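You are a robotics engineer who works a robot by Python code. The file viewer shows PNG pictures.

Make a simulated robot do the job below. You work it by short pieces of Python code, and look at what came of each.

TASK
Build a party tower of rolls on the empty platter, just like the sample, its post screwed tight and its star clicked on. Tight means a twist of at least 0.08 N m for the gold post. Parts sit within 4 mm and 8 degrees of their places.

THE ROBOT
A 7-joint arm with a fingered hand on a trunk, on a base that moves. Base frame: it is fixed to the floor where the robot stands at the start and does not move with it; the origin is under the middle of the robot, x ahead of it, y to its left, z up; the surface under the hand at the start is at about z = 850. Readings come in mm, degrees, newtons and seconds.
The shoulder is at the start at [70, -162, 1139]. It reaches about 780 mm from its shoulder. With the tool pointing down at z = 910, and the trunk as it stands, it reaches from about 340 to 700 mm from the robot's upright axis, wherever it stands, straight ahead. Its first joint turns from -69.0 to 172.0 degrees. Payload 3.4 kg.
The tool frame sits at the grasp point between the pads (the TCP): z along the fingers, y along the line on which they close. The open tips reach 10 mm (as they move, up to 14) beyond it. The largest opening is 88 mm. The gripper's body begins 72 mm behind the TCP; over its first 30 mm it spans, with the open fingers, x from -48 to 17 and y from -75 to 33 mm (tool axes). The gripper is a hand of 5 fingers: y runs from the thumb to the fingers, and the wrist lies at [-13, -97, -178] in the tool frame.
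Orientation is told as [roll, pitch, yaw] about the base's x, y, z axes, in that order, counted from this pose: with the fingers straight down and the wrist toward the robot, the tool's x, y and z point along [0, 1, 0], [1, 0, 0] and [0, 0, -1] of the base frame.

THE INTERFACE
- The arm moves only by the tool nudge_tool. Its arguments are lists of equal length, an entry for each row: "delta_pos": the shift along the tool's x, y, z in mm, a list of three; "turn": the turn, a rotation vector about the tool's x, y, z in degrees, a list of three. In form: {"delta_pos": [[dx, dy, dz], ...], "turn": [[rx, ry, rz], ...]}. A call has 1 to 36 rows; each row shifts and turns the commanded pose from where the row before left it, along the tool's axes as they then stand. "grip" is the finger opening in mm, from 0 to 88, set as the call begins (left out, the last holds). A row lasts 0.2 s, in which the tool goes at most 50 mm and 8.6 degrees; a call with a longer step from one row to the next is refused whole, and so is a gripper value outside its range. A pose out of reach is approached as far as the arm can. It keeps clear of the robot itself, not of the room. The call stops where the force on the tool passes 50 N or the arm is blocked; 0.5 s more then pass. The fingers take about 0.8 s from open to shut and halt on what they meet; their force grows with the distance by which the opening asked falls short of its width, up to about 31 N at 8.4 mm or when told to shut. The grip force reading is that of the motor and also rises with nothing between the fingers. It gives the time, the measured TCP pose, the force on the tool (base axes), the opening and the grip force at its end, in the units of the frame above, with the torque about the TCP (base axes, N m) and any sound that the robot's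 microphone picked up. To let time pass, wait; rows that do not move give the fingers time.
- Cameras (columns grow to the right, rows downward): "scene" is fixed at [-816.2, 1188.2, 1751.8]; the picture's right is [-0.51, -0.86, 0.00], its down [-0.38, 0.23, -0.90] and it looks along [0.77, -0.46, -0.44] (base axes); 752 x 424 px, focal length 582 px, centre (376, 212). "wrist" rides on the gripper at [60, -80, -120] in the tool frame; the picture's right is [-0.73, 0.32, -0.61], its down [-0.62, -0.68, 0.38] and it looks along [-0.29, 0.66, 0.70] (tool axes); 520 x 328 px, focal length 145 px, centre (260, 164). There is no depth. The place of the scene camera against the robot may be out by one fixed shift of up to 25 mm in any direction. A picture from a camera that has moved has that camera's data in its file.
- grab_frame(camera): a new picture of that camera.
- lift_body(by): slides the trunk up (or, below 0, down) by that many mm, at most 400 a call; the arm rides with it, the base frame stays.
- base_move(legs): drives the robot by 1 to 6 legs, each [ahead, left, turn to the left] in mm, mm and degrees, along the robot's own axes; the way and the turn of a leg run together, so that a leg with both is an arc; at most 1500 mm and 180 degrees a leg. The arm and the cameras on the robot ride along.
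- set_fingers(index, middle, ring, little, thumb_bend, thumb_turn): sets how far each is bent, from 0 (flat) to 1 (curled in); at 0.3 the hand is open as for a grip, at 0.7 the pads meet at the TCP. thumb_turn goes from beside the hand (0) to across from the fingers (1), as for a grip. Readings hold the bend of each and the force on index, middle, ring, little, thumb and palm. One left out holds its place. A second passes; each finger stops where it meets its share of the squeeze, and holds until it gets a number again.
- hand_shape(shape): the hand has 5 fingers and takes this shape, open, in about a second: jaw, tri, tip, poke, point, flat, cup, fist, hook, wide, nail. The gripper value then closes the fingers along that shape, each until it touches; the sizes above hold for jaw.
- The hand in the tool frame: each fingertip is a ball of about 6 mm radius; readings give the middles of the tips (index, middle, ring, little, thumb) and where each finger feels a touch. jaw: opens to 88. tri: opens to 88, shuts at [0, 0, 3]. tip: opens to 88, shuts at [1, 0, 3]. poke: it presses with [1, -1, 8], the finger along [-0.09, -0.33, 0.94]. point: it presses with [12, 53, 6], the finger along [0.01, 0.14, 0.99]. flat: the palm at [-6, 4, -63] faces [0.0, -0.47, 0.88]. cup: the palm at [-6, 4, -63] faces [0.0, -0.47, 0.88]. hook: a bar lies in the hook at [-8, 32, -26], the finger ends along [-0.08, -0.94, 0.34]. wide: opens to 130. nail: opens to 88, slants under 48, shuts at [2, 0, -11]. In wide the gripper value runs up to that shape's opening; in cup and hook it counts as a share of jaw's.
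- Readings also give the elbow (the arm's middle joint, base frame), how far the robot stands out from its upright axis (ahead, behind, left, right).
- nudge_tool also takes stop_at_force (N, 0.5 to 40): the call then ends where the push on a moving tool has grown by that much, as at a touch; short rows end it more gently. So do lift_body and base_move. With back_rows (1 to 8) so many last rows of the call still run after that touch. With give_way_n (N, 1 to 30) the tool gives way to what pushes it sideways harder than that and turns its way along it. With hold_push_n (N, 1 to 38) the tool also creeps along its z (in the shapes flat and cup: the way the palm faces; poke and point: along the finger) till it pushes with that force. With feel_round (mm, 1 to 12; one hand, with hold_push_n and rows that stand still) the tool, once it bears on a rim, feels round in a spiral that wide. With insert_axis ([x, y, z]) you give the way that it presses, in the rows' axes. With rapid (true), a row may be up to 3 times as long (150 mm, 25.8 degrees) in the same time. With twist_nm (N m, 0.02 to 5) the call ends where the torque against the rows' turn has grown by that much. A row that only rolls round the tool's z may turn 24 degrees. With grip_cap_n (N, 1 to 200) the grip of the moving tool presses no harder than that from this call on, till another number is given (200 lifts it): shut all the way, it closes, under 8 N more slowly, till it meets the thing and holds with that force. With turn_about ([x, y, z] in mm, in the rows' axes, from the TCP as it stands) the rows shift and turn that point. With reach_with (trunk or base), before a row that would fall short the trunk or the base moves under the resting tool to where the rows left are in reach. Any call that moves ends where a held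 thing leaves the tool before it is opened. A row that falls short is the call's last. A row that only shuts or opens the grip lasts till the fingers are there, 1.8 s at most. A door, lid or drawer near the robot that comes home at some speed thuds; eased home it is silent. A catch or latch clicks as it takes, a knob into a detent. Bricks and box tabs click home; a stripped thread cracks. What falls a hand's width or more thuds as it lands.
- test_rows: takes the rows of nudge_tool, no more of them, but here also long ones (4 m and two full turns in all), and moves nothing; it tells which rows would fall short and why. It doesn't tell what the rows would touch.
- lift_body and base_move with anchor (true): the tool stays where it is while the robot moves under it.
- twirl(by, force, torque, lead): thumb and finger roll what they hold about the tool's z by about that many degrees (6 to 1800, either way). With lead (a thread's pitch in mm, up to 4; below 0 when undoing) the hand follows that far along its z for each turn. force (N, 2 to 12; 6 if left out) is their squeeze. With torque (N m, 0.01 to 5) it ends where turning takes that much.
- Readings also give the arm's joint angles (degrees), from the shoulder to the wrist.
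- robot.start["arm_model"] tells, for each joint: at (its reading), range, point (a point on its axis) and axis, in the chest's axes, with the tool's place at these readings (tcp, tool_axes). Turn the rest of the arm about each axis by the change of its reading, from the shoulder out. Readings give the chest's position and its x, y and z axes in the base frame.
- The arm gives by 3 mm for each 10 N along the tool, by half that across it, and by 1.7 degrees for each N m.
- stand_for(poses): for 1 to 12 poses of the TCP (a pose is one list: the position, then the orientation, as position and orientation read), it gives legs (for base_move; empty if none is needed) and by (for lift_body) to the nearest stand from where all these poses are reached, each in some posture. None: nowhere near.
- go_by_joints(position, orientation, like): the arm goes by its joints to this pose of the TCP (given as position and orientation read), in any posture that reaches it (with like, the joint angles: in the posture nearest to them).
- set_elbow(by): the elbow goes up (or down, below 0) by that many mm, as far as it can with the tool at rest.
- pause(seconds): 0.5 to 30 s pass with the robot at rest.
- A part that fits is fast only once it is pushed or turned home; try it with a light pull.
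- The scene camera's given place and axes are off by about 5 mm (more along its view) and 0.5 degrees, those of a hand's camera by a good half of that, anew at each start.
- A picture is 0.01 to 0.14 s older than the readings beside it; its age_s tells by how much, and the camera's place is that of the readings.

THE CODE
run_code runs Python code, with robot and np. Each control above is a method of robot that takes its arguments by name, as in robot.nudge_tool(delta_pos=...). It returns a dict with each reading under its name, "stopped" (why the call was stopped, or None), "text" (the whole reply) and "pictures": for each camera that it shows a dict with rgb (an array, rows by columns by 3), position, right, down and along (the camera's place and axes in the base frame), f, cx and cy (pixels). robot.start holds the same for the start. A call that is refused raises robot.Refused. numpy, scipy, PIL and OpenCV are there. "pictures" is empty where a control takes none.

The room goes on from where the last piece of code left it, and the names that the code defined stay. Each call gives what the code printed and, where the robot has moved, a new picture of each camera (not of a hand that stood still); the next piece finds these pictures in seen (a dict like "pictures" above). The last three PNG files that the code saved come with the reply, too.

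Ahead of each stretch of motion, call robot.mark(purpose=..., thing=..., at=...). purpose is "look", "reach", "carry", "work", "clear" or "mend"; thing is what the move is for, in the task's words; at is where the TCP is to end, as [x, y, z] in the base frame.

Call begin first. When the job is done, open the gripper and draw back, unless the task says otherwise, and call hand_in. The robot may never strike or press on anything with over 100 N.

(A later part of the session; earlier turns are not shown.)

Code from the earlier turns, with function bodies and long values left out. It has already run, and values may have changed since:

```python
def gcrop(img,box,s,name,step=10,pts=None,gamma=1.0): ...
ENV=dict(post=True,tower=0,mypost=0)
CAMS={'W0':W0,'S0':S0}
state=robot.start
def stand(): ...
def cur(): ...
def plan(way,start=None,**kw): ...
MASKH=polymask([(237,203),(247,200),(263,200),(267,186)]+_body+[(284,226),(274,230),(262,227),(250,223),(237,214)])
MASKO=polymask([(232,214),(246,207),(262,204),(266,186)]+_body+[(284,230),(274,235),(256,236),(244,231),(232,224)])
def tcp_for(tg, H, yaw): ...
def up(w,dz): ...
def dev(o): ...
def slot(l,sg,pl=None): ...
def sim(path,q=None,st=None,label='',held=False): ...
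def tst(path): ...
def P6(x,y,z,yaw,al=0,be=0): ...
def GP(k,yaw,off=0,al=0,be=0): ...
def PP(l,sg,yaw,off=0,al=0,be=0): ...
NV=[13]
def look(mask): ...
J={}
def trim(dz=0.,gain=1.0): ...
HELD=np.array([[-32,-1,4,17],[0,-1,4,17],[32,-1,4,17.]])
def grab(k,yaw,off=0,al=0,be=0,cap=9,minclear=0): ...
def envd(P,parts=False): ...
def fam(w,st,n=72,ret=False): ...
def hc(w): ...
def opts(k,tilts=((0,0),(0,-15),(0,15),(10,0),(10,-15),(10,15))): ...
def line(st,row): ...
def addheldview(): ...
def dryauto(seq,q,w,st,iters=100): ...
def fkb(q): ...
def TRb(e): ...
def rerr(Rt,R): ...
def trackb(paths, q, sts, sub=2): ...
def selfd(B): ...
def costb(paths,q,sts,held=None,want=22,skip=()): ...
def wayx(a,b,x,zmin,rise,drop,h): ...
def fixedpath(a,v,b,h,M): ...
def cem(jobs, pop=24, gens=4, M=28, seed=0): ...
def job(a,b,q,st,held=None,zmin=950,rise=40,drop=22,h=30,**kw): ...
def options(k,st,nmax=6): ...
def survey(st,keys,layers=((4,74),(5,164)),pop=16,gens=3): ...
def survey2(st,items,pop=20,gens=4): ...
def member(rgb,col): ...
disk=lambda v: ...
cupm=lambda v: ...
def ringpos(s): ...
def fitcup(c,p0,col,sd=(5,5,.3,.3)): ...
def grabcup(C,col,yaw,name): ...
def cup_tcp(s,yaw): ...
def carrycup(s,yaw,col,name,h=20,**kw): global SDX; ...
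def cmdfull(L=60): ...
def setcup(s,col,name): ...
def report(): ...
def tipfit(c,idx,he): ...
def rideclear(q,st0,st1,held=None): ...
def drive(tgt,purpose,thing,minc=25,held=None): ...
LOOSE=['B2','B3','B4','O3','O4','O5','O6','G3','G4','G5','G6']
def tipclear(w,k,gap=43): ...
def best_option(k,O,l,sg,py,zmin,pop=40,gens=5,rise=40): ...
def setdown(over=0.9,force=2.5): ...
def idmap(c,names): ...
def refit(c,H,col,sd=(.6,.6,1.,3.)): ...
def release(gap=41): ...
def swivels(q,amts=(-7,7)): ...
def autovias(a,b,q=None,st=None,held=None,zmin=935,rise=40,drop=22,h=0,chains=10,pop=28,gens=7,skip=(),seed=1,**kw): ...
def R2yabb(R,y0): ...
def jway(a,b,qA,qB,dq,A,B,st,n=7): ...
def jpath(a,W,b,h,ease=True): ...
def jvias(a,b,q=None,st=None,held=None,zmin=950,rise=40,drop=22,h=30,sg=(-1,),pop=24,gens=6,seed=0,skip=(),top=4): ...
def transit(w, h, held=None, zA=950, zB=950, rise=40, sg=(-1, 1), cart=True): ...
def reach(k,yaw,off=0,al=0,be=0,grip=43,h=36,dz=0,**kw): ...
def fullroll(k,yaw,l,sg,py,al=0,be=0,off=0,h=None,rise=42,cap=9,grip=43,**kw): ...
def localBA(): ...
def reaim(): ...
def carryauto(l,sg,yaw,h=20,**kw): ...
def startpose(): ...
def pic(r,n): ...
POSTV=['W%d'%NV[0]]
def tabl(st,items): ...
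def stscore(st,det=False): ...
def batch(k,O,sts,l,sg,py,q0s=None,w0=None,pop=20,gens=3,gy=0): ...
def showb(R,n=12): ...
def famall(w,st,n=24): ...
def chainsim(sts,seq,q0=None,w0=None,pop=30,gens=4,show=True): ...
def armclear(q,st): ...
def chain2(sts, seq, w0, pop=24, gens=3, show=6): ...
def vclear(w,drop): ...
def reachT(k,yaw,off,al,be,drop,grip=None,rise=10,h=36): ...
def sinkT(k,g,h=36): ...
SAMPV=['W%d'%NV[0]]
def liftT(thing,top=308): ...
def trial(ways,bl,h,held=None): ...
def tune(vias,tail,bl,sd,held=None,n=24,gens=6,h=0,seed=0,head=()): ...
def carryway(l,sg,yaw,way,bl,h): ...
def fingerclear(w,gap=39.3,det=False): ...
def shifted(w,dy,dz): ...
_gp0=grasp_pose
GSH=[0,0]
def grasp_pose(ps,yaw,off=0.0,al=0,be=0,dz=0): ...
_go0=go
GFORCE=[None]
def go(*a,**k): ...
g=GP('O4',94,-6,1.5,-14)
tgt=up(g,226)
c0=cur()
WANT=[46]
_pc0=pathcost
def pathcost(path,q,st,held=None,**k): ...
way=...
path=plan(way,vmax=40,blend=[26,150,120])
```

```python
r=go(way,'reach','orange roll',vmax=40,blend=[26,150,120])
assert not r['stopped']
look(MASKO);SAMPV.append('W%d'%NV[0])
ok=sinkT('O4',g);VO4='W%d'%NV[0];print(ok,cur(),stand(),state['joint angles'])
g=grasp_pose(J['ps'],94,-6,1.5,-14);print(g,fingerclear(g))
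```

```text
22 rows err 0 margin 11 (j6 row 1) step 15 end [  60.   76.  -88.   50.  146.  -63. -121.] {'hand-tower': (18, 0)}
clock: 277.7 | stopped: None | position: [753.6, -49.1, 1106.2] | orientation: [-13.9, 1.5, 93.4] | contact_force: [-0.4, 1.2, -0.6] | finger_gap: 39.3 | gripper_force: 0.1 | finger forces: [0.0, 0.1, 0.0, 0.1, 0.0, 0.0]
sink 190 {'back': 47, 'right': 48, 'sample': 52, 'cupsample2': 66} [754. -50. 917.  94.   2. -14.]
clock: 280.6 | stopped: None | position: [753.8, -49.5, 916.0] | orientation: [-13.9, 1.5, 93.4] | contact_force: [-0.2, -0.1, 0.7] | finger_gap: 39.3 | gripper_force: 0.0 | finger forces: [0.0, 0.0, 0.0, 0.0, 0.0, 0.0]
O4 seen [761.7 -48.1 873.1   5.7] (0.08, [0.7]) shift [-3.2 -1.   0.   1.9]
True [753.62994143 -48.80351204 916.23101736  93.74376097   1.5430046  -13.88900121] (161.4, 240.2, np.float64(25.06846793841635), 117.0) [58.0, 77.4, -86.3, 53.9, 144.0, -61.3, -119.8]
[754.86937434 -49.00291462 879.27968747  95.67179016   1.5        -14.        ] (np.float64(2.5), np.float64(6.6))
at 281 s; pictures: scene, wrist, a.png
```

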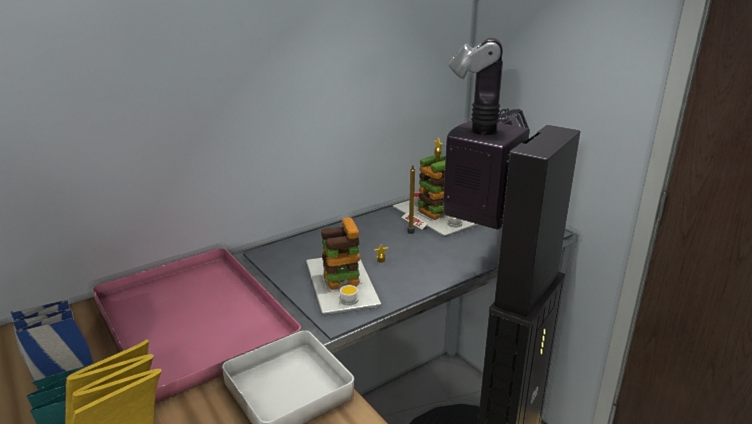

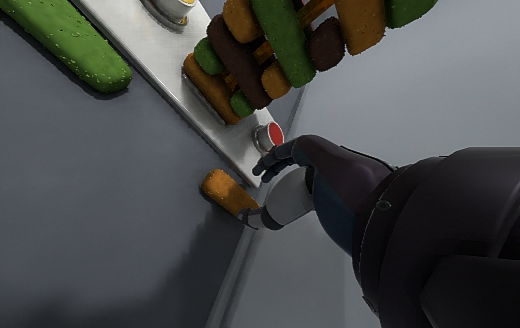

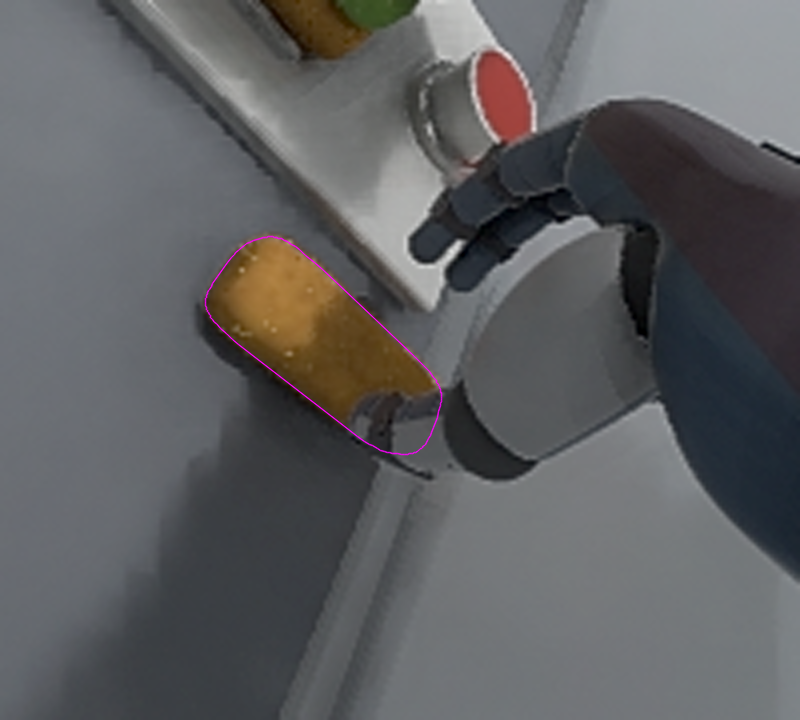

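```python
GFORCE[0]=3.0
try:
    grab('O4',94,-6,1.5,-14,cap=9)
finally: GFORCE[0]=None
LOOSE.remove('O4');GSH[:]=[0,0];print(cur(),state['joint angles'],state.get('touch'))
liftT('orange roll')
```

```text
5 rows err 0 margin 15 (j5 row 4) step 3 end [  53.   70.  -86.   42.  149.  -64. -128.] {}
clock: 282.5 | stopped: None | position: [755.0, -48.2, 878.8] | orientation: [-14.0, 1.2, 95.0] | contact_force: [0.5, 0.5, 0.5] | finger_gap: 39.3 | gripper_force: 0.2 | finger forces: [0.0, 0.1, 0.0, 0.0, 0.1, 0.0]
clock: 284.1 | stopped: None | position: [754.9, -48.3, 878.7] | orientation: [-13.9, 1.3, 95.1] | contact_force: [0.5, 0.8, -0.3] | finger_gap: 24.0 | gripper_force: 9.1 | finger forces: [4.4, 4.1, 0.0, 0.0, 8.5, 0.1]
in hand [-5.6 -2.4  7.2] yaw off 0.1 [-0.5 -1.5  0.1  0. ] (0.07, 0.51)
[754.9677907  -47.71632724 878.9014221   95.40571676   1.34630933 -13.94421834] [52.5, 70.9, -84.8, 43.7, 147.9, -63.3, -127.5] [[6.8, 13.3, 4.3], [-7.1, 13.6, 3.7], None, None, [0.2, -17.3, 3.7]]
lift 191 {'back': 30, 'right': 48, 'sample': 51, 'cupsample2': 56} [ 755.  -48. 1072.   95.    2.  -14.]
clock: 287.0 | stopped: None | position: [754.3, -48.5, 1068.6] | orientation: [-13.9, 1.3, 95.1] | contact_force: [0.1, 0.2, -0.5] | finger_gap: 24.2 | gripper_force: 8.9 | finger forces: [4.4, 4.1, 0.0, 0.0, 8.5, 0.0]
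at 287 s; pictures: scene, wrist, c.png
```

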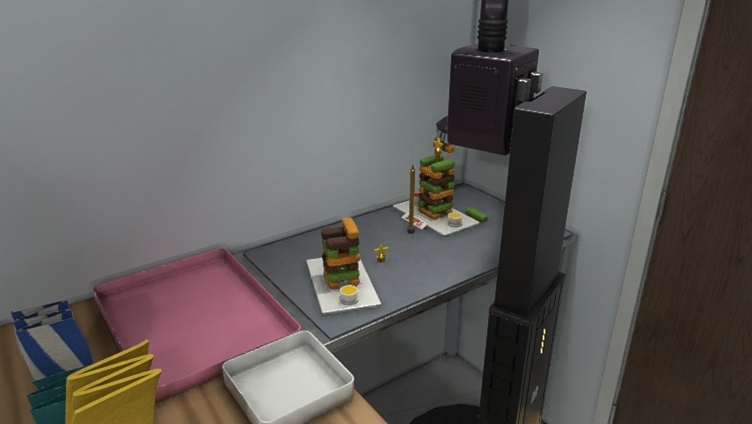

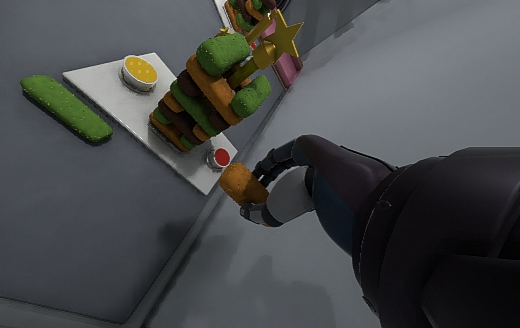

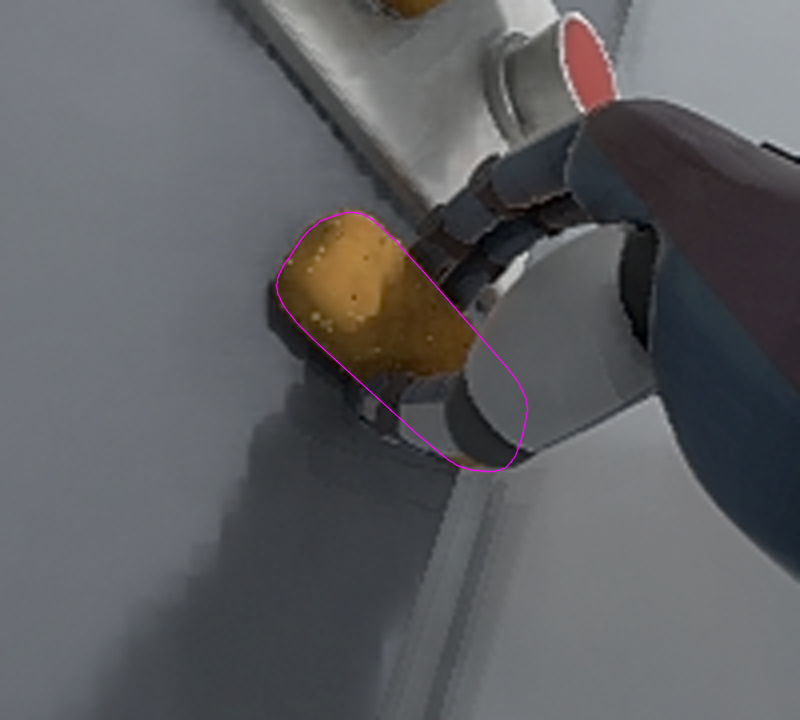

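```python
look(MASKH);SAMPV.append('W%d'%NV[0]);gcrop(CAMS[SAMPV[-1]]['rgb'],(190,0,330,120),7,'b.png')
w=tcp_for(slot(6,1),J['H'],74);wt=up(w,30);print(w,ENV)
way=tune([P6(730,0,1200,88,0,-3),P6(620,380,1220,62,16,10)],[up(wt,22),wt],[120,150,26],[20,30,15,8,6,6],held=HELD,h=30,n=16,gens=6)
print(np.array(way).round(0));path=plan(way,vmax=40,blend=[120,150,26]);sim(path,held=True);print(tst(path))
```

```text
[ 433.44936498  578.50338678 1040.77886998   73.85444983    1.37985984  -13.9410027 ] {'post': True, 'tower': np.float64(1047.592798077242), 'mypost': 0}
len 26.8 pen 29.7 min margin 5 [  65.   -6. -112.   89.   24.  -67.   65.] {'back': 33, 'right': 49, 'sample': 56, 'sstar': 46, 'tower': -27} arm 58
[[ 727.  -11. 1223.  100.   -7.   -4.]
 [ 627.  469. 1219.   68.   12.   18.]
 [ 433.  579. 1093.   74.    1.  -14.]
 [ 433.  579. 1071.   74.    1.  -14.]]
 25 rows err 0 margin 4 (j6 row 3) step 11 end [  68.   -6. -109.   94.   27.  -70.   65.] {'hand-tower': (36, 24)}
every row is in reach
at 287 s; pictures: scene, wrist, b.png
```

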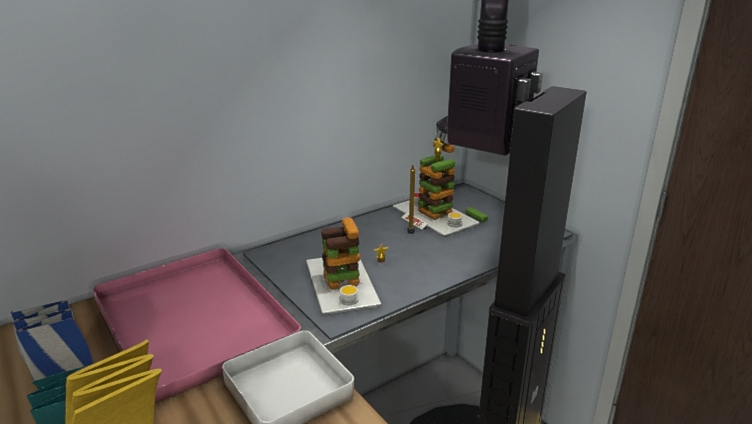

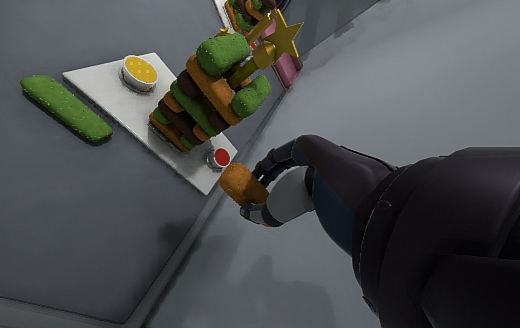

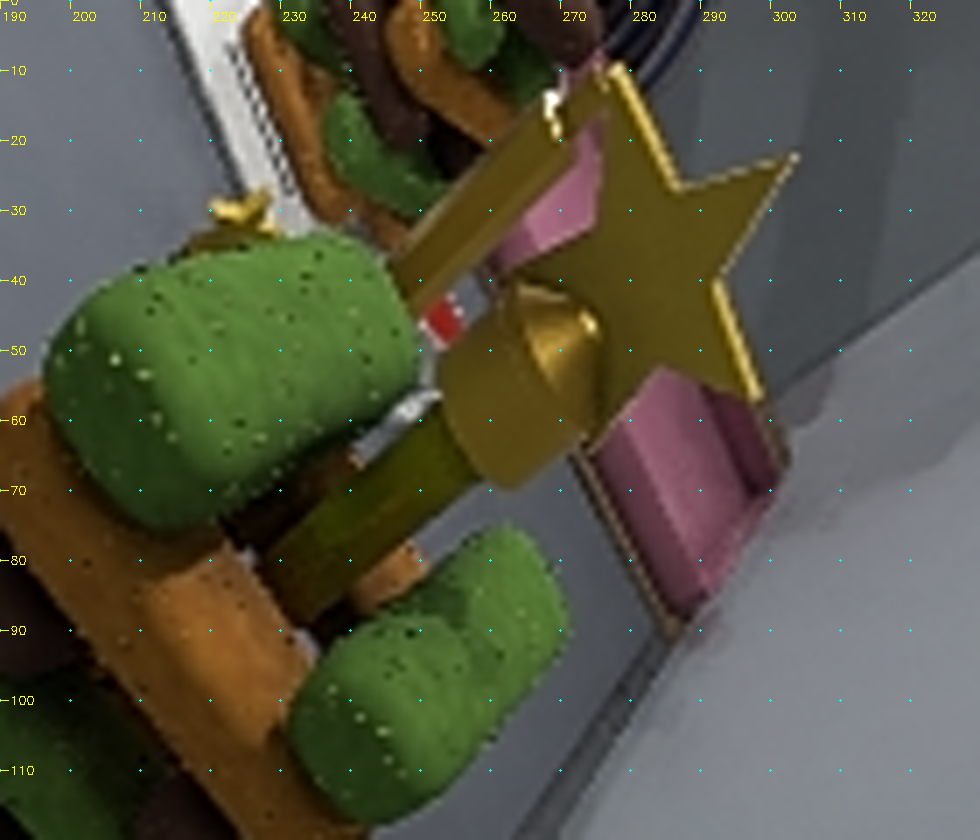

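```python
ok=carryway(6,1,74,way,[120,150,26],30);print(ok,cur(),state['joint angles'])
```

```text
25 rows err 0 margin 4 (j6 row 3) step 11 end [  68.   -6. -109.   94.   27.  -70.   65.] {'hand-tower': (36, 24)}
clock: 292.9 | stopped: None | position: [433.3, 578.9, 1070.0] | orientation: [-13.9, 1.2, 73.7] | contact_force: [0.5, 1.0, -0.6] | finger_gap: 25.5 | gripper_force: 9.1 | finger forces: [4.6, 4.2, 0.0, 0.0, 9.0, 0.0]
in-hand change [ 0.1  0.1 -0.2  0.2] (0.14, 0.51)
view offset [ 0.98 -0.03 -0.31 -0.05 -0.05  0.11] (0.16, [5, 34, 55, 22], [13, 51, 42, 58, 149, 204])
to go [ -0.4  -0.7 -28.7  -0.2   0.   -0.1]
OL0a -1.7 0.1 |1.7| 1.9; OL0b 0.6 0.2 |0.6| 1.2; GL1a -0.4 0.6 |0.8| 0.5; GL1b 1.8 -0.2 |1.9| -1.0; BL2a 1.4 2.1 |2.5| 0.2; BL2b 1.0 1.5 |1.8| 0.2; OL3a -1.7 -1.2 |2.0| 2.0; OL3b -1.6 -0.7 |1.7| 0.2; GL4a -0.7 -0.7 |0.9| 0.2; GL4b 0.2 -0.2 |0.3| 0.0; BL5b -0.2 0.5 |0.6| 0.1; BL5a -0.7 -0.8 |1.1| 0.9; OL6b -0.6 -0.2 |0.6| 0.3; 
view offset [ 0.78 -0.2  -0.35 -0.06  0.01  0.05] (0.12, [5, 34, 55, 22], [52, 42, 58, 147, 204])
to go [ -0.2  -0.5 -28.7  -0.2   0.1  -0. ]
True [ 433.68244228  578.90518702 1069.46727002   73.94422377    1.26328001  -13.90024686] [62.8, -3.5, -103.8, 94.5, 23.6, -72.9, 58.9]
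at 293 s; pictures: scene, wrist, a.png
```

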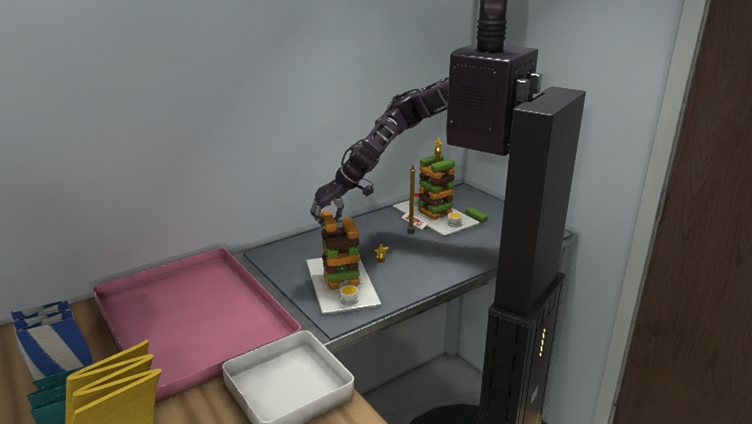

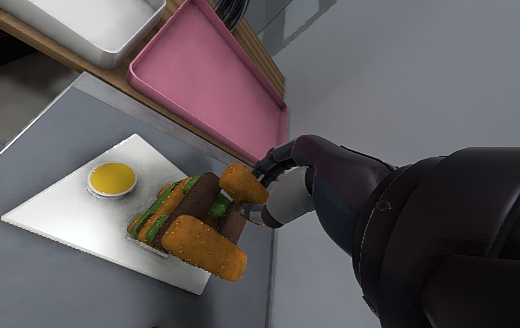

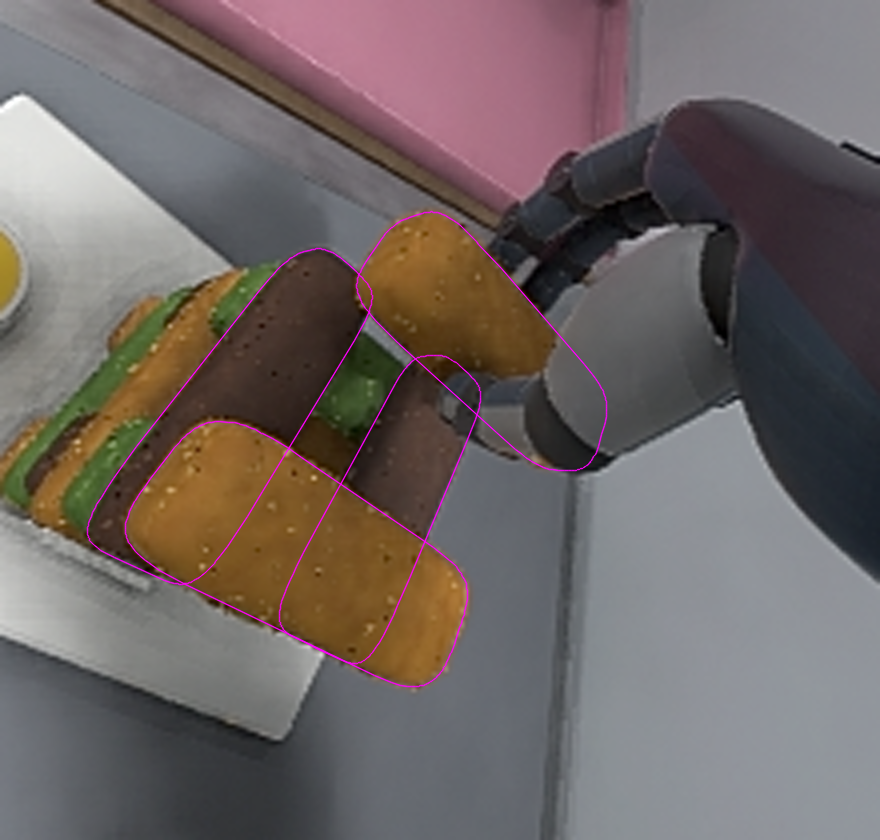

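```python
ok=setdown();print(ok,J['e'])
if ok: release(39);print(state['fingertips'],state.get('touch'))
for al,be in((-6,0),(-6,-10),(-8,-12),(-6,10),(-4,-12)):
    g=shifted(GP('G5',92,0,al,be),-1.5,2.5);print(al,be,fingerclear(g),int(hc(g)),[int(fam(g,(*stand()[:3],z))) for z in(308,260,220,180,140,118)],int(fam(PP(7,-1,164,0,al,be),stand())))
```

```text
7 rows err 0 margin 8 (j6 row 0) step 0 end [  60.   -4. -106.   90.   21.  -69.   59.] {'hand-tower': (9, 6)}
clock: 294.7 | stopped: None | position: [433.3, 577.3, 1041.1] | orientation: [-13.9, 1.3, 73.6] | contact_force: [-0.6, 0.1, -0.2] | finger_gap: 25.6 | gripper_force: 9.0 | finger forces: [4.6, 4.4, 0.0, 0.1, 9.1, 0.0]
  joints differ [50.8, -2.2, -95.6, 90.1, 14.9, -72.6, 48.5]
view offset [ 1.08 -0.99 -0.29 -0.   -0.03  0.05] (0.18, [11, 31, 54, 19], [17, 45, 49, 34, 128, 206])
at set-down: error xyz, yaw, pitch [ 0.4 -0.6 -0.5  0.3  0.1] (0.11, 0.51) dz tcp 161.8
True [ 0.44114015 -0.57848027 -0.45051241  0.25889823  0.08905941]
clock: 296.1 | stopped: None | position: [431.6, 578.1, 1040.7] | orientation: [-13.8, 1.2, 73.6] | contact_force: [1.5, 1.4, -0.1] | finger_gap: 39.1 | gripper_force: 0.3 | finger forces: [0.0, 0.0, 0.0, 0.1, 0.0, 0.0]
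view offset [ 1.83 -0.78 -0.67 -0.04 -0.02  0.02] (0.15, [11, 32, 54, 22], [16, 42, 49, 12, 119, 206])
released: error [-0.3 -1.6] yaw 0.1 (0.14, 0.5)
[[7.0, 26.0, 3.3], [-8.5, 26.1, 4.1], [-21.2, -4.5, -47.0], [-31.2, -6.2, -52.4], [-0.5, -26.6, 2.0]] None
-6 0 (np.float64(2.2), np.float64(7.0)) 35 [-99, 18, 21, 20, -99, 7] 19
-6 -10 (np.float64(1.1), np.float64(7.1)) 37 [17, 22, 21, -99, 2, 9] 27
-8 -12 (np.float64(1.7), np.float64(6.2)) 31 [14, 20, 19, -99, 3, 5] 28
-6 10 (np.float64(1.4), np.float64(7.1)) 34 [-99, 8, 13, 15, 15, 3] 9
-4 -12 (np.float64(-0.1), np.float64(7.9)) 43 [22, 25, 24, 0, 4, 10] 29
at 296 s; pictures: scene, wrist, b.png
```

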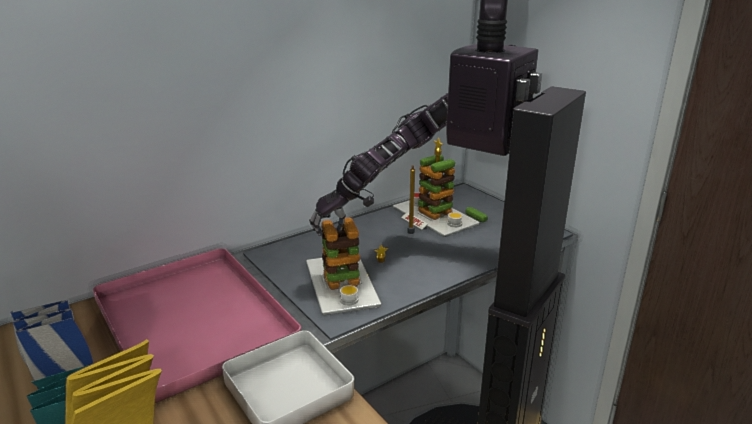

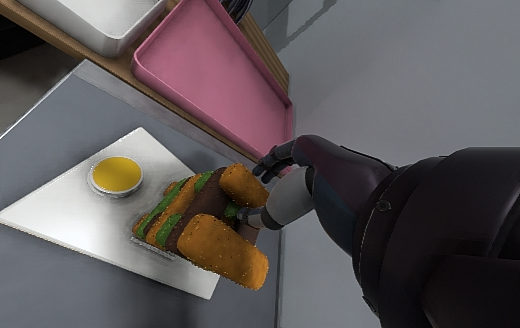

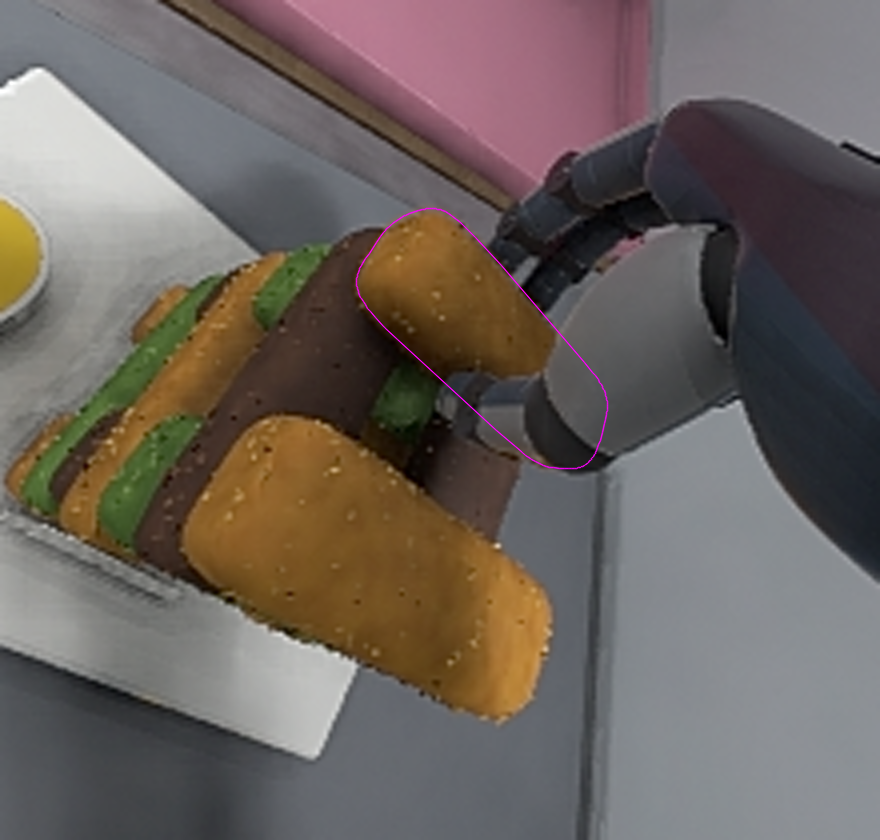

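```python
GSH[:]=[-1.5,2.5];WANT[0]=40
g=GP('G5',92,0,-8,-11);print(g,fingerclear(g),vclear(g,120),cur(),state['joint angles'])
c0=cur()
for drop in(0,70):
    tgt=up(g,drop+36)
    try:
        way,bl=transit(tgt,36,zA=1085,zB=950,rise=45)
        print(np.array(way).round(0),bl);path=plan(way,vmax=40,blend=bl);sim(path);pathcost(path,np.array(state['joint angles']),stand(),verbose=True)
    except Exception as e: print(repr(e))
```

```text
[563.36247363 -54.4697533  879.48212718  92.32785251  -8.         -11.        ] (np.float64(1.8), np.float64(6.2)) 31.23812980666122 [ 433.38356305  577.5157034  1040.04215316   73.92568199    1.27780069  -13.86476351] [50.7, -2.1, -95.7, 90.2, 14.8, -72.6, 48.6]
transit cart score 23.8 pen 0.3 robust 0.6 [  24.   54. -121.   28.   39.   69.    7.] [(24, 'c'), (24, 'c'), (25, 'c'), (27, 'j'), (28, 'j'), (35, 'j')]
[[ 433.  578. 1085.   74.    1.  -14.]
 [ 491.   86. 1039.  101.   -8.  -10.]
 [ 563.  -54.  957.   92.   -8.  -11.]
 [ 563.  -54.  915.   92.   -8.  -11.]] [26, 150, 26]
 21 rows err 0 margin 2 (j6 row 1) step 12 end [  33.   66. -123.   50.   35.   60.    3.] {'hand-right': (31, 19), 'hand-sample': (32, 16), 'hand-tower': (24, 0), 'self': (35, 0)}
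len 19.7 pen 19.1 min margin 2 [  33.   66. -123.   50.   35.   60.    3.] {'right': 31, 'sample': 32, 'tower': 24} arm 42
transit cart score 22.8 pen 0.1 robust 0.3 [  35.   74. -116.   62.   25.   54.    6.] [(23, 'c'), (24, 'c'), (24, 'c'), (26, 'j'), (26, 'j'), (26, 'j')]
[[ 433.  578. 1085.   74.    1.  -14.]
 [ 468.  310. 1064.   94.  -13.   -9.]
 [ 563.  -54. 1043.   92.   -8.  -11.]
 [ 563.  -54.  985.   92.   -8.  -11.]] [26, 150, 26]
 21 rows err 0 margin 2 (j6 row 1) step 9 end [  41.   82. -116.   71.   18.   50.   11.] {'hand-right': (31, 18), 'hand-sample': (33, 16), 'hand-tower': (24, 0), 'arm-right': (36, 18), 'self': (35, 0)}
len 19.4 pen 15.3 min margin 3 [  41.   82. -116.   71.   18.   50.   11.] {'right': 31, 'sample': 33, 'sstar': 49, 'post': 44, 'tower': 24} arm 36
at 296 s; pictures: scene, wrist
```

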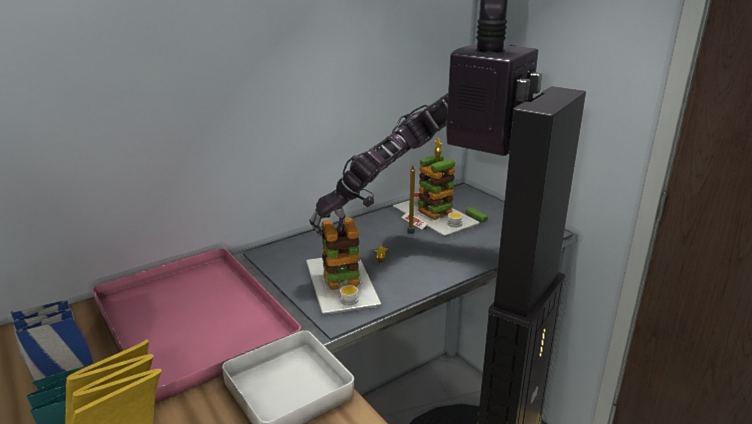

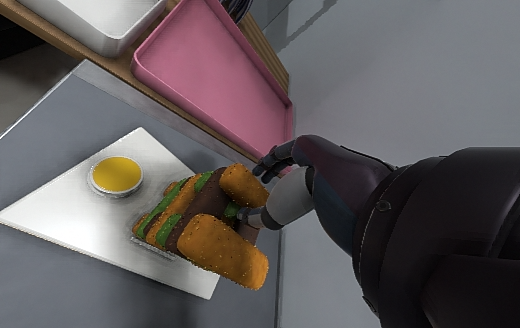

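```python
s=stand()
sts=[(*s[:3],z,d) for z,d in((308,70),(240,0),(200,0),(220,0),(260,0))]
tot=chain2(sts,[('G5',(92,-8,-11,0),7,-1,164)],PP(6,1,74,0,1,-14),pop=40,gens=5)
GSH[:]=[0,0]
sts=[(*s[:3],z,d) for z,d in((308,0),(308,70),(308,190),(240,0),(240,70),(240,130),(200,0),(200,90))]
for o in[(-71,-5,-14,0),(-71,-8,-24,0)]:
    print(o,int(hc(GP('G6',o[0],0,o[1],o[2]))));tot=chain2(sts,[('G6',o,7,1,164)],PP(7,-1,164,0,-8,-11),pop=40,gens=5,show=8)
GSH[:]=[-1.5,2.5]
```

```text
(161, 242, 25, 308, 70) 43
    G5 21/0 [37, 74, -118, 62, 26, 54, 6] ac 41  22/0 [69, 6, -103, 68, -55, 55, 79]
(161, 242, 25, 260, 0) 48
    G5 24/1 [43, 66, -138, 54, 42, 60, 0] ac 44  24/0 [76, 8, -104, 76, -51, 53, 84]
(161, 242, 25, 220, 0) 58
    G5 33/12 [57, 75, -144, 67, 35, 55, 1] ac 41  25/0 [81, 9, -103, 80, -50, 54, 88]
(161, 242, 25, 240, 0) 65
    G5 41/19 [50, 70, -142, 61, 40, 58, -1] ac 43  24/0 [75, 9, -99, 78, -56, 57, 88]
(161, 242, 25, 200, 0) 74
    G5 43/17 [152, 139, -147, 74, 96, -81, -119] ac 47  30/6 [90, 8, -112, 82, 143, -49, -98]
(-71, -5, -14, 0) 16
(161, 242, 25, 308, 70) 76
    G6 38/2 [42, 79, -127, 95, 27, -58, 162] ac 82  38/1 [88, -9, -137, 79, -5, 27, 54]
(161, 242, 25, 308, 190) 79
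    G6 41/5 [78, 111, -136, 118, 26, -75, 130] ac 38  37/1 [86, -6, -133, 79, -17, 28, 64]
(161, 242, 25, 200, 90) 81
    G6 43/7 [78, 112, -134, 119, 26, -76, 128] ac 38  38/1 [73, 7, -91, 92, -75, 56, 110]
(161, 242, 25, 240, 70) 83
    G6 43/5 [72, 95, -145, 109, 26, -66, 148] ac 51  40/3 [75, 6, -101, 88, 112, -47, -77]
(161, 242, 25, 240, 0) 89
    G6 45/8 [54, 75, -145, 94, 28, -55, 168] ac 94  44/5 [107, -16, -147, 88, 33, 31, 32]
(161, 242, 25, 240, 130) 92
    G6 48/11 [84, 115, -137, 119, 26, -77, 125] ac 38  44/7 [67, 7, -91, 88, 101, -56, -74]
(161, 242, 25, 308, 0) 109
    G6 45/7 [-16, 7, 52, 76, 153, 53, -124] ac 148  65/26 [85, -5, -130, 79, 157, -28, -112]
(161, 242, 25, 200, 0) 218
    G6 47/10 [65, 86, -147, 103, 26, -61, 159] ac 69  170/131 [53, 3, -66, 92, 85, -79, -68]
(-71, -8, -24, 0) 19
(161, 242, 25, 308, 0) 86
    G6 42/5 [-17, 13, 40, 71, 147, 62, -115] ac 128  45/5 [34, 3, -57, 84, 73, -74, -94]
(161, 242, 25, 308, 70) 98
    G6 40/4 [-19, 7, 48, 91, 149, 71, -131] ac 130  58/21 [81, 1, -127, 84, 157, -22, -124]
(161, 242, 25, 240, 130) 101
    G6 61/25 [37, 100, -103, 117, 35, -78, 135] ac 51  41/3 [60, 12, -84, 94, -85, 53, 100]
(161, 242, 25, 308, 190) 119
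    G6 77/41 [10, -4, 80, 116, -38, -71, 0] ac 91  42/5 [36, 5, -61, 84, 75, -71, -93]
(161, 242, 25, 240, 70) 126
    G6 45/9 [-3, -2, 69, 106, 144, 71, -160] ac 115  81/44 [92, 3, -126, 94, 159, -21, -118]
(161, 242, 25, 240, 0) 129
    G6 46/9 [-5, -1, 66, 91, 140, 60, -148] ac 121  82/43 [92, 3, -126, 94, 159, -21, -118]
(161, 242, 25, 200, 90) 129
    G6 62/27 [41, 100, -106, 117, 35, -78, 135] ac 50  67/31 [54, 10, -70, 98, -92, 66, 106]
(161, 242, 25, 200, 0) 180
    G6 55/17 [40, 83, -117, 100, 35, -70, 145] ac 73  125/86 [45, 5, -58, 98, -101, 78, 104]
at 296 s; pictures: none, as the robot has not moved
```

```python
g=GP('G5',92,0,-8,-11);tgt=up(g,70+36)
way=tune([P6(455,330,1075,92,-8,-8),P6(500,20,1045,94,-8,-10)],[up(tgt,25),tgt],[22,150,100,26],[15,30,12,6,5,5],h=36,n=14,gens=5,head=[up(c0,34)])
print(np.array(way).round(0));path=plan(way,vmax=40,blend=[22,150,100,26]);sim(path);print(tst(path))
```

```text
len 21.1 pen 10.0 min margin 6 [ 23.  75. -98.  62.  16.  53.  11.] {'right': 31, 'sample': 39, 'post': 56, 'tower': 24} arm 37
[[ 433.  578. 1074.   74.    1.  -14.]
 [ 482.  356. 1076.   99.  -22.   -8.]
 [ 490.   34. 1049.   89.   -9.   -4.]
 [ 563.  -54. 1010.   92.   -8.  -11.]
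 [ 563.  -54.  985.   92.   -8.  -11.]]
 20 rows err 0 margin 5 (j6 row 0) step 11 end [ 25.  83. -97.  71.  13.  49.  14.] {'hand-right': (31, 18), 'hand-sample': (39, 16), 'hand-tower': (24, 0), 'arm-right': (37, 18), 'self': (36, 0)}
every row is in reach
at 296 s; pictures: scene, wrist
```

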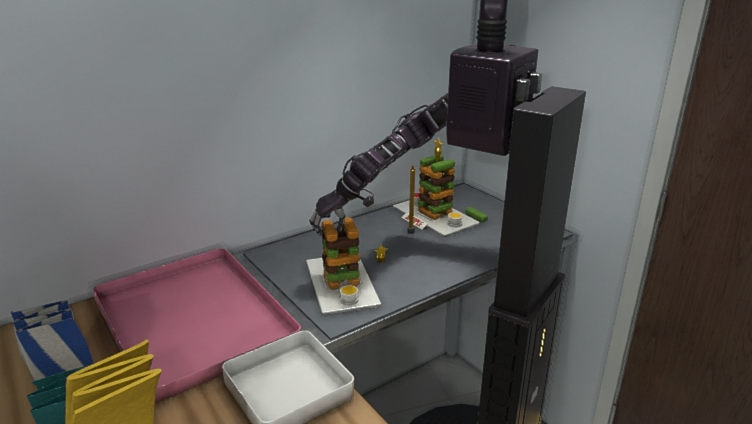

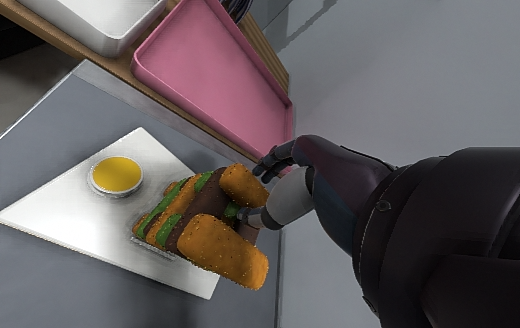

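```python
way[0]=P6(c0[0],c0[1],c0[2]+46,74.5,-3,-13);way[1][2]=1080
path=plan(way,vmax=40,blend=[26,150,100,26]);print(np.array(path)[:6].round(0))
r=go(way,'reach','green roll',vmax=40,blend=[26,150,100,26])
assert not r['stopped']
ok=sinkT('G5',g);VG5='W%d'%NV[0];print(ok,cur(),stand(),state['joint angles'])
g=grasp_pose(J['ps'],92,0,-8,-11);print(g,fingerclear(g))
```

```text
[[ 433.  578. 1057.   74.   -0.  -14.]
 [ 436.  566. 1083.   76.   -4.  -13.]
 [ 444.  529. 1085.   80.   -7.  -12.]
 [ 452.  491. 1084.   84.  -10.  -11.]
 [ 461.  454. 1083.   88.  -14.  -10.]
 [ 468.  416. 1081.   91.  -16.  -10.]]
 21 rows err 0 margin 7 (j6 row 1) step 10 end [ 27.  83. -99.  71.  13.  50.  13.] {'hand-right': (31, 19), 'hand-sample': (39, 17), 'hand-tower': (24, 0), 'arm-right': (37, 19), 'self': (36, 0)}
clock: 301.6 | stopped: None | position: [562.3, -52.8, 984.9] | orientation: [-11.2, -8.0, 93.9] | contact_force: [-0.6, -0.1, 0.5] | finger_gap: 39.1 | gripper_force: 0.1 | finger forces: [0.0, 0.1, 0.0, 0.0, 0.0, 0.0]
sink 69 {'right': 32, 'sample': 47, 'sstar': 87, 'cupsample': 61} [562. -53. 917.  92.  -8. -11.]
clock: 303.0 | stopped: None | position: [560.2, -53.4, 917.7] | orientation: [-11.3, -7.9, 93.8] | contact_force: [0.2, 1.0, -0.5] | finger_gap: 39.1 | gripper_force: 0.1 | finger forces: [0.1, 0.1, 0.1, 0.1, 0.0, 0.0]
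G5 seen [562.7 -53.4 873.1   2.8] (0.15, [0.58]) shift [-1.3  0.2  0.   0.5]
True [560.88637238 -52.47379377 917.5135384   92.25188498  -8.09177189 -11.17800105] (161.1, 239.4, np.float64(25.06846793841635), 241.10000000000014) [26.1, 83.1, -98.2, 73.0, 13.7, 48.3, 12.7]
[562.01996991 -54.26677518 879.48212718  92.79271848  -8.         -11.        ] (np.float64(1.7), np.float64(6.2))
at 303 s; pictures: scene, wrist, a.png
```

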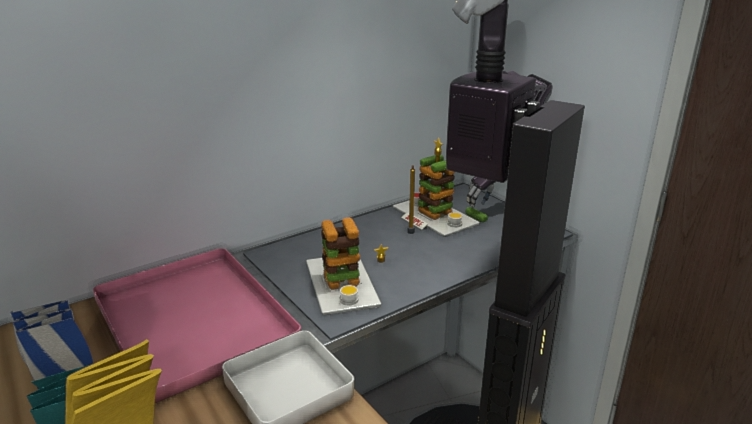

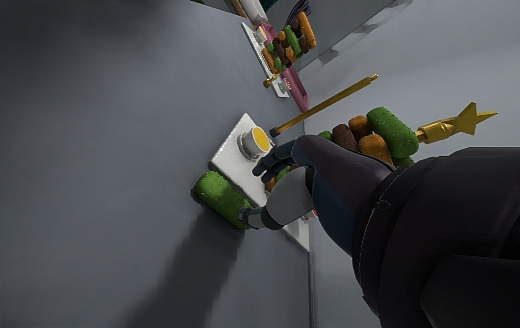

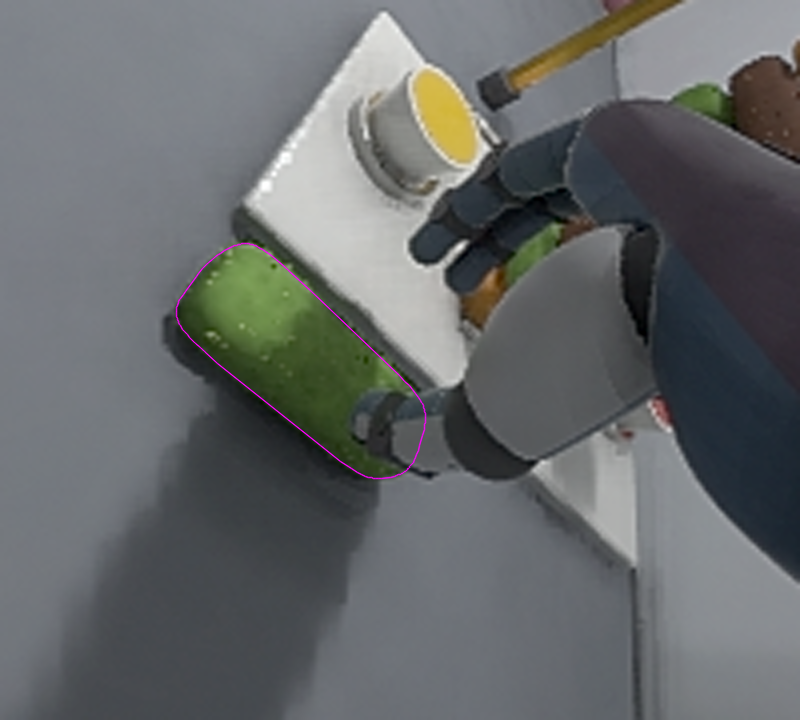

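```python
POSTV.append(VG5)
GFORCE[0]=3.0
try:
    grab('G5',92,0,-8,-11,cap=9)
finally: GFORCE[0]=None
LOOSE.remove('G5');GSH[:]=[0,0];print(cur(),state['joint angles'],state.get('touch'))
```

```text
5 rows err 0 margin 28 (j6 row 4) step 3 end [ 23.  75. -99.  62.  16.  52.  11.] {'hand-right': (31, 2), 'arm-right': (39, 0)}
clock: 305.0 | stopped: None | position: [562.7, -56.4, 879.5] | orientation: [-11.2, -8.1, 94.3] | contact_force: [1.2, -0.3, 0.4] | finger_gap: 39.1 | gripper_force: 0.1 | finger forces: [0.0, 0.0, 0.0, 0.0, 0.0, 0.0]
clock: 306.3 | stopped: None | position: [562.6, -56.0, 879.7] | orientation: [-11.2, -8.1, 94.3] | contact_force: [-0.5, -0.7, 1.5] | finger_gap: 25.7 | gripper_force: 9.2 | finger forces: [4.3, 4.5, 0.0, 0.0, 8.7, 0.0]
in hand [-0.1 -2.8  6.3] yaw off 0.2 [-0.8 -4.  -0.1  0. ] (0.13, 0.5)
[562.30409189 -55.52302541 879.21465344  92.71322113  -8.25500459 -11.05789646] [22.9, 75.3, -98.0, 61.8, 16.3, 52.4, 10.5] [[7.3, 14.9, 2.7], [-7.6, 13.6, 4.8], None, None, [0.4, -16.6, 3.2]]
at 306 s; pictures: scene, wrist, c.png
```

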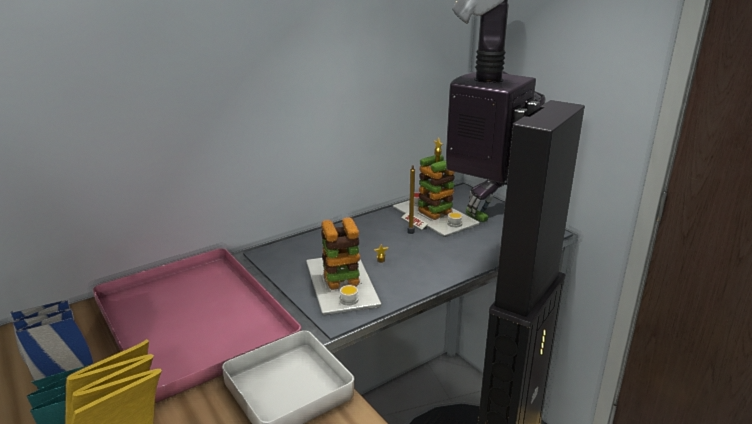

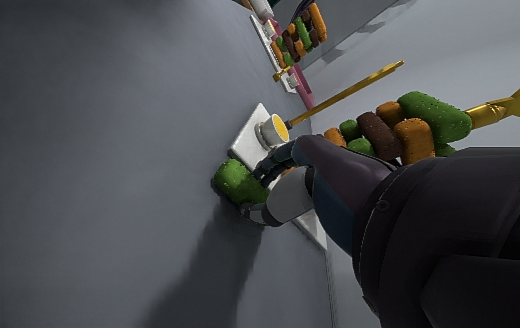

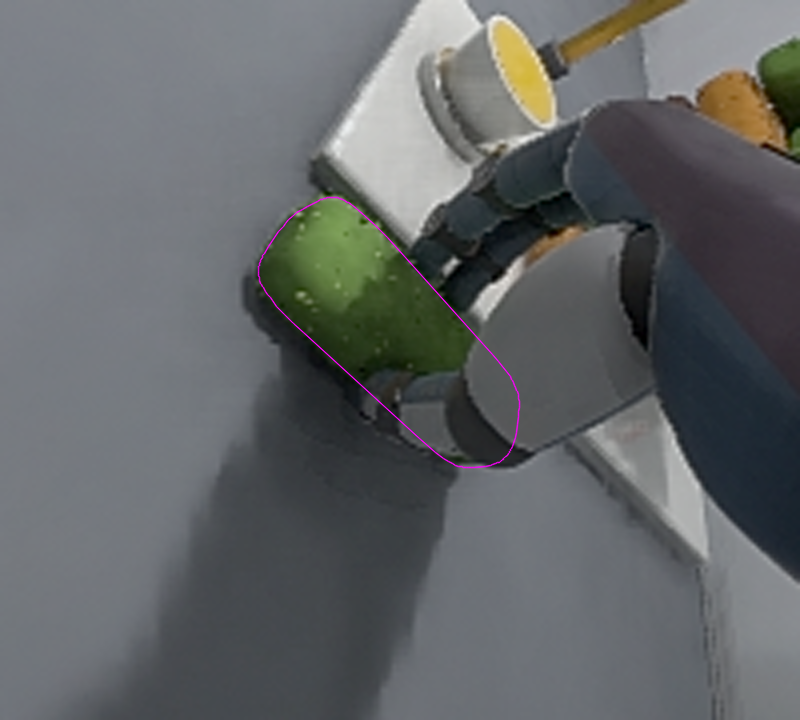

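```python
liftT('green roll')
w=tcp_for(slot(7,-1),J['H'],164);wt=up(w,18);print(w,cur())
WANT[0]=42
way=tune([P6(490,-30,1010,105,-8,-10),P6(470,300,1100,140,-8,-11)],[up(wt,28),wt],[100,150,28],[15,30,20,10,6,6],held=HELD,h=18,n=16,gens=6)
print(np.array(way).round(0));path=plan(way,vmax=40,blend=[100,150,28]);sim(path,held=True);print(tst(path));print(np.array(path).round(0))
```

```text
lift 67 {'right': 29, 'sample': 48, 'sstar': 89, 'cupsample': 53} [562. -56. 948.  93.  -8. -11.]
clock: 307.8 | stopped: None | position: [562.2, -55.1, 946.5] | orientation: [-11.2, -8.1, 94.3] | contact_force: [-0.5, 0.3, 0.2] | finger_gap: 24.1 | gripper_force: 9.0 | finger forces: [4.2, 3.3, 0.0, 0.0, 7.9, 0.0]
[ 457.32262162  537.30016686 1066.72350934  163.77163458   -8.27994653  -11.03933579] [562.2        -55.1        946.5         92.70190841  -8.25511109 -11.08684175]
len 19.9 pen 4.0 min margin 16 [ 60.   6. -86.  69. -72.  64.  85.] {'right': 34, 'sample': 49, 'tower': -8} arm 41
[[ 490.  -30. 1010.  105.   -8.  -10.]
 [ 470.  300. 1100.  140.   -8.  -11.]
 [ 457.  537. 1113.  164.   -8.  -11.]
 [ 457.  537. 1085.  164.   -8.  -11.]]
 20 rows err 0 margin 16 (j6 row 18) step 15 end [ 61.   7. -86.  72. -72.  64.  88.] {'hand-right': (34, 0)}
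every row is in reach
[[ 550.  -51.  958.   95.   -8.  -11.]
 [ 527.  -43.  977.   99.   -8.  -11.]
 [ 504.  -23. 1000.  104.   -8.  -10.]
 [ 492.    9. 1017.  109.   -8.  -10.]
 [ 486.   45. 1030.  113.   -8.  -10.]
 [ 483.   82. 1041.  117.   -8.  -10.]
 [ 481.  119. 1051.  121.   -8.  -10.]
 [ 479.  156. 1061.  125.   -8.  -11.]
 [ 476.  193. 1070.  129.   -8.  -11.]
 [ 474.  231. 1079.  133.   -8.  -11.]
 [ 472.  269. 1087.  137.   -8.  -11.]
 [ 470.  306. 1094.  140.   -8.  -11.]
 [ 468.  345. 1099.  144.   -8.  -11.]
 [ 466.  383. 1104.  148.   -8.  -11.]
 [ 464.  421. 1106.  152.   -8.  -11.]
 [ 461.  460. 1109.  156.   -8.  -11.]
 [ 459.  498. 1111.  160.   -8.  -11.]
 [ 458.  529. 1109.  163.   -8.  -11.]
 [ 457.  537. 1094.  164.   -8.  -11.]
 [ 457.  537. 1085.  164.   -8.  -11.]]
at 308 s; pictures: scene, wrist
```

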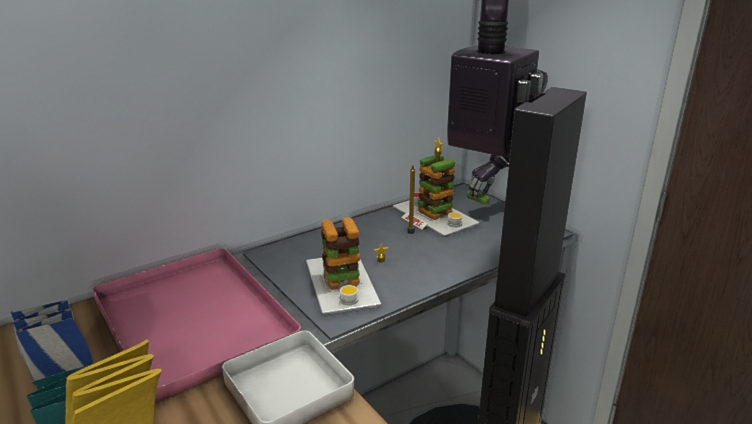

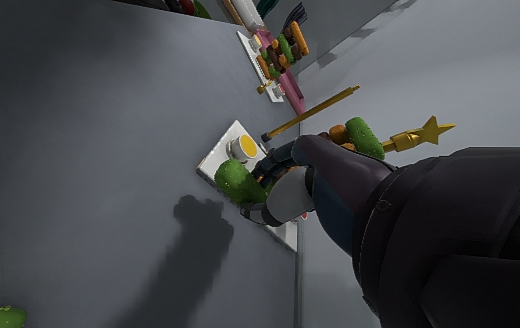

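```python
look(MASKH);POSTV.append('W%d'%NV[0])
ok=carryway(7,-1,164,way,[100,150,28],18);print(ok,cur(),state['joint angles'])
```

```text
20 rows err 0 margin 16 (j6 row 18) step 15 end [ 62.   7. -86.  72. -72.  64.  88.] {'hand-right': (35, 0)}
clock: 313.0 | stopped: None | position: [458.1, 537.8, 1084.4] | orientation: [-11.3, -8.1, 165.4] | contact_force: [-0.5, 0.1, 0.0] | finger_gap: 25.5 | gripper_force: 8.7 | finger forces: [5.0, 2.9, 0.0, 0.0, 7.9, 0.0]
in-hand change [ 1.  -0.2  0.1  9.8] (0.15, 0.51)
view offset [-1.79  0.87 -0.44 -0.15 -0.21 -0.32] (0.16, [12, 13], [30, 81, 93, 15, 113, 53])
to go [  1.9  -1.5 -17.2   0.1  -0.4   0.1]
OL0a -1.7 0.1 |1.7| 1.9; OL0b 0.6 0.2 |0.6| 1.2; GL1a -0.4 0.6 |0.8| 0.5; GL1b 1.9 -0.2 |1.9| -1.0; BL2a 1.4 2.1 |2.5| 0.2; BL2b 1.1 1.5 |1.9| 0.2; OL3a -1.6 -1.1 |2.0| 2.0; OL3b -1.5 -0.7 |1.7| 0.2; GL4a -0.6 -0.7 |0.9| 0.2; GL4b 0.3 -0.2 |0.4| 0.1; BL5b -0.1 0.5 |0.5| 0.2; BL5a -0.6 -0.9 |1.1| 0.9; OL6b -0.3 -0.3 |0.4| 0.4; OL6a 0.3 -1.3 |1.3| 0.3; 
view offset [-1.32  0.59 -0.06 -0.15 -0.09 -0.22] (0.15, [11, 13], [30, 81, 92, 14, 112, 52])
to go [  1.4  -1.3 -17.6   0.1  -0.3   0.2]
True [ 455.91332783  539.27159739 1084.49435955  163.6814771    -7.98105143  -11.20064556] [60.4, 7.5, -84.3, 72.0, -73.6, 65.4, 88.5]
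at 313 s; pictures: scene, wrist, a.png
```

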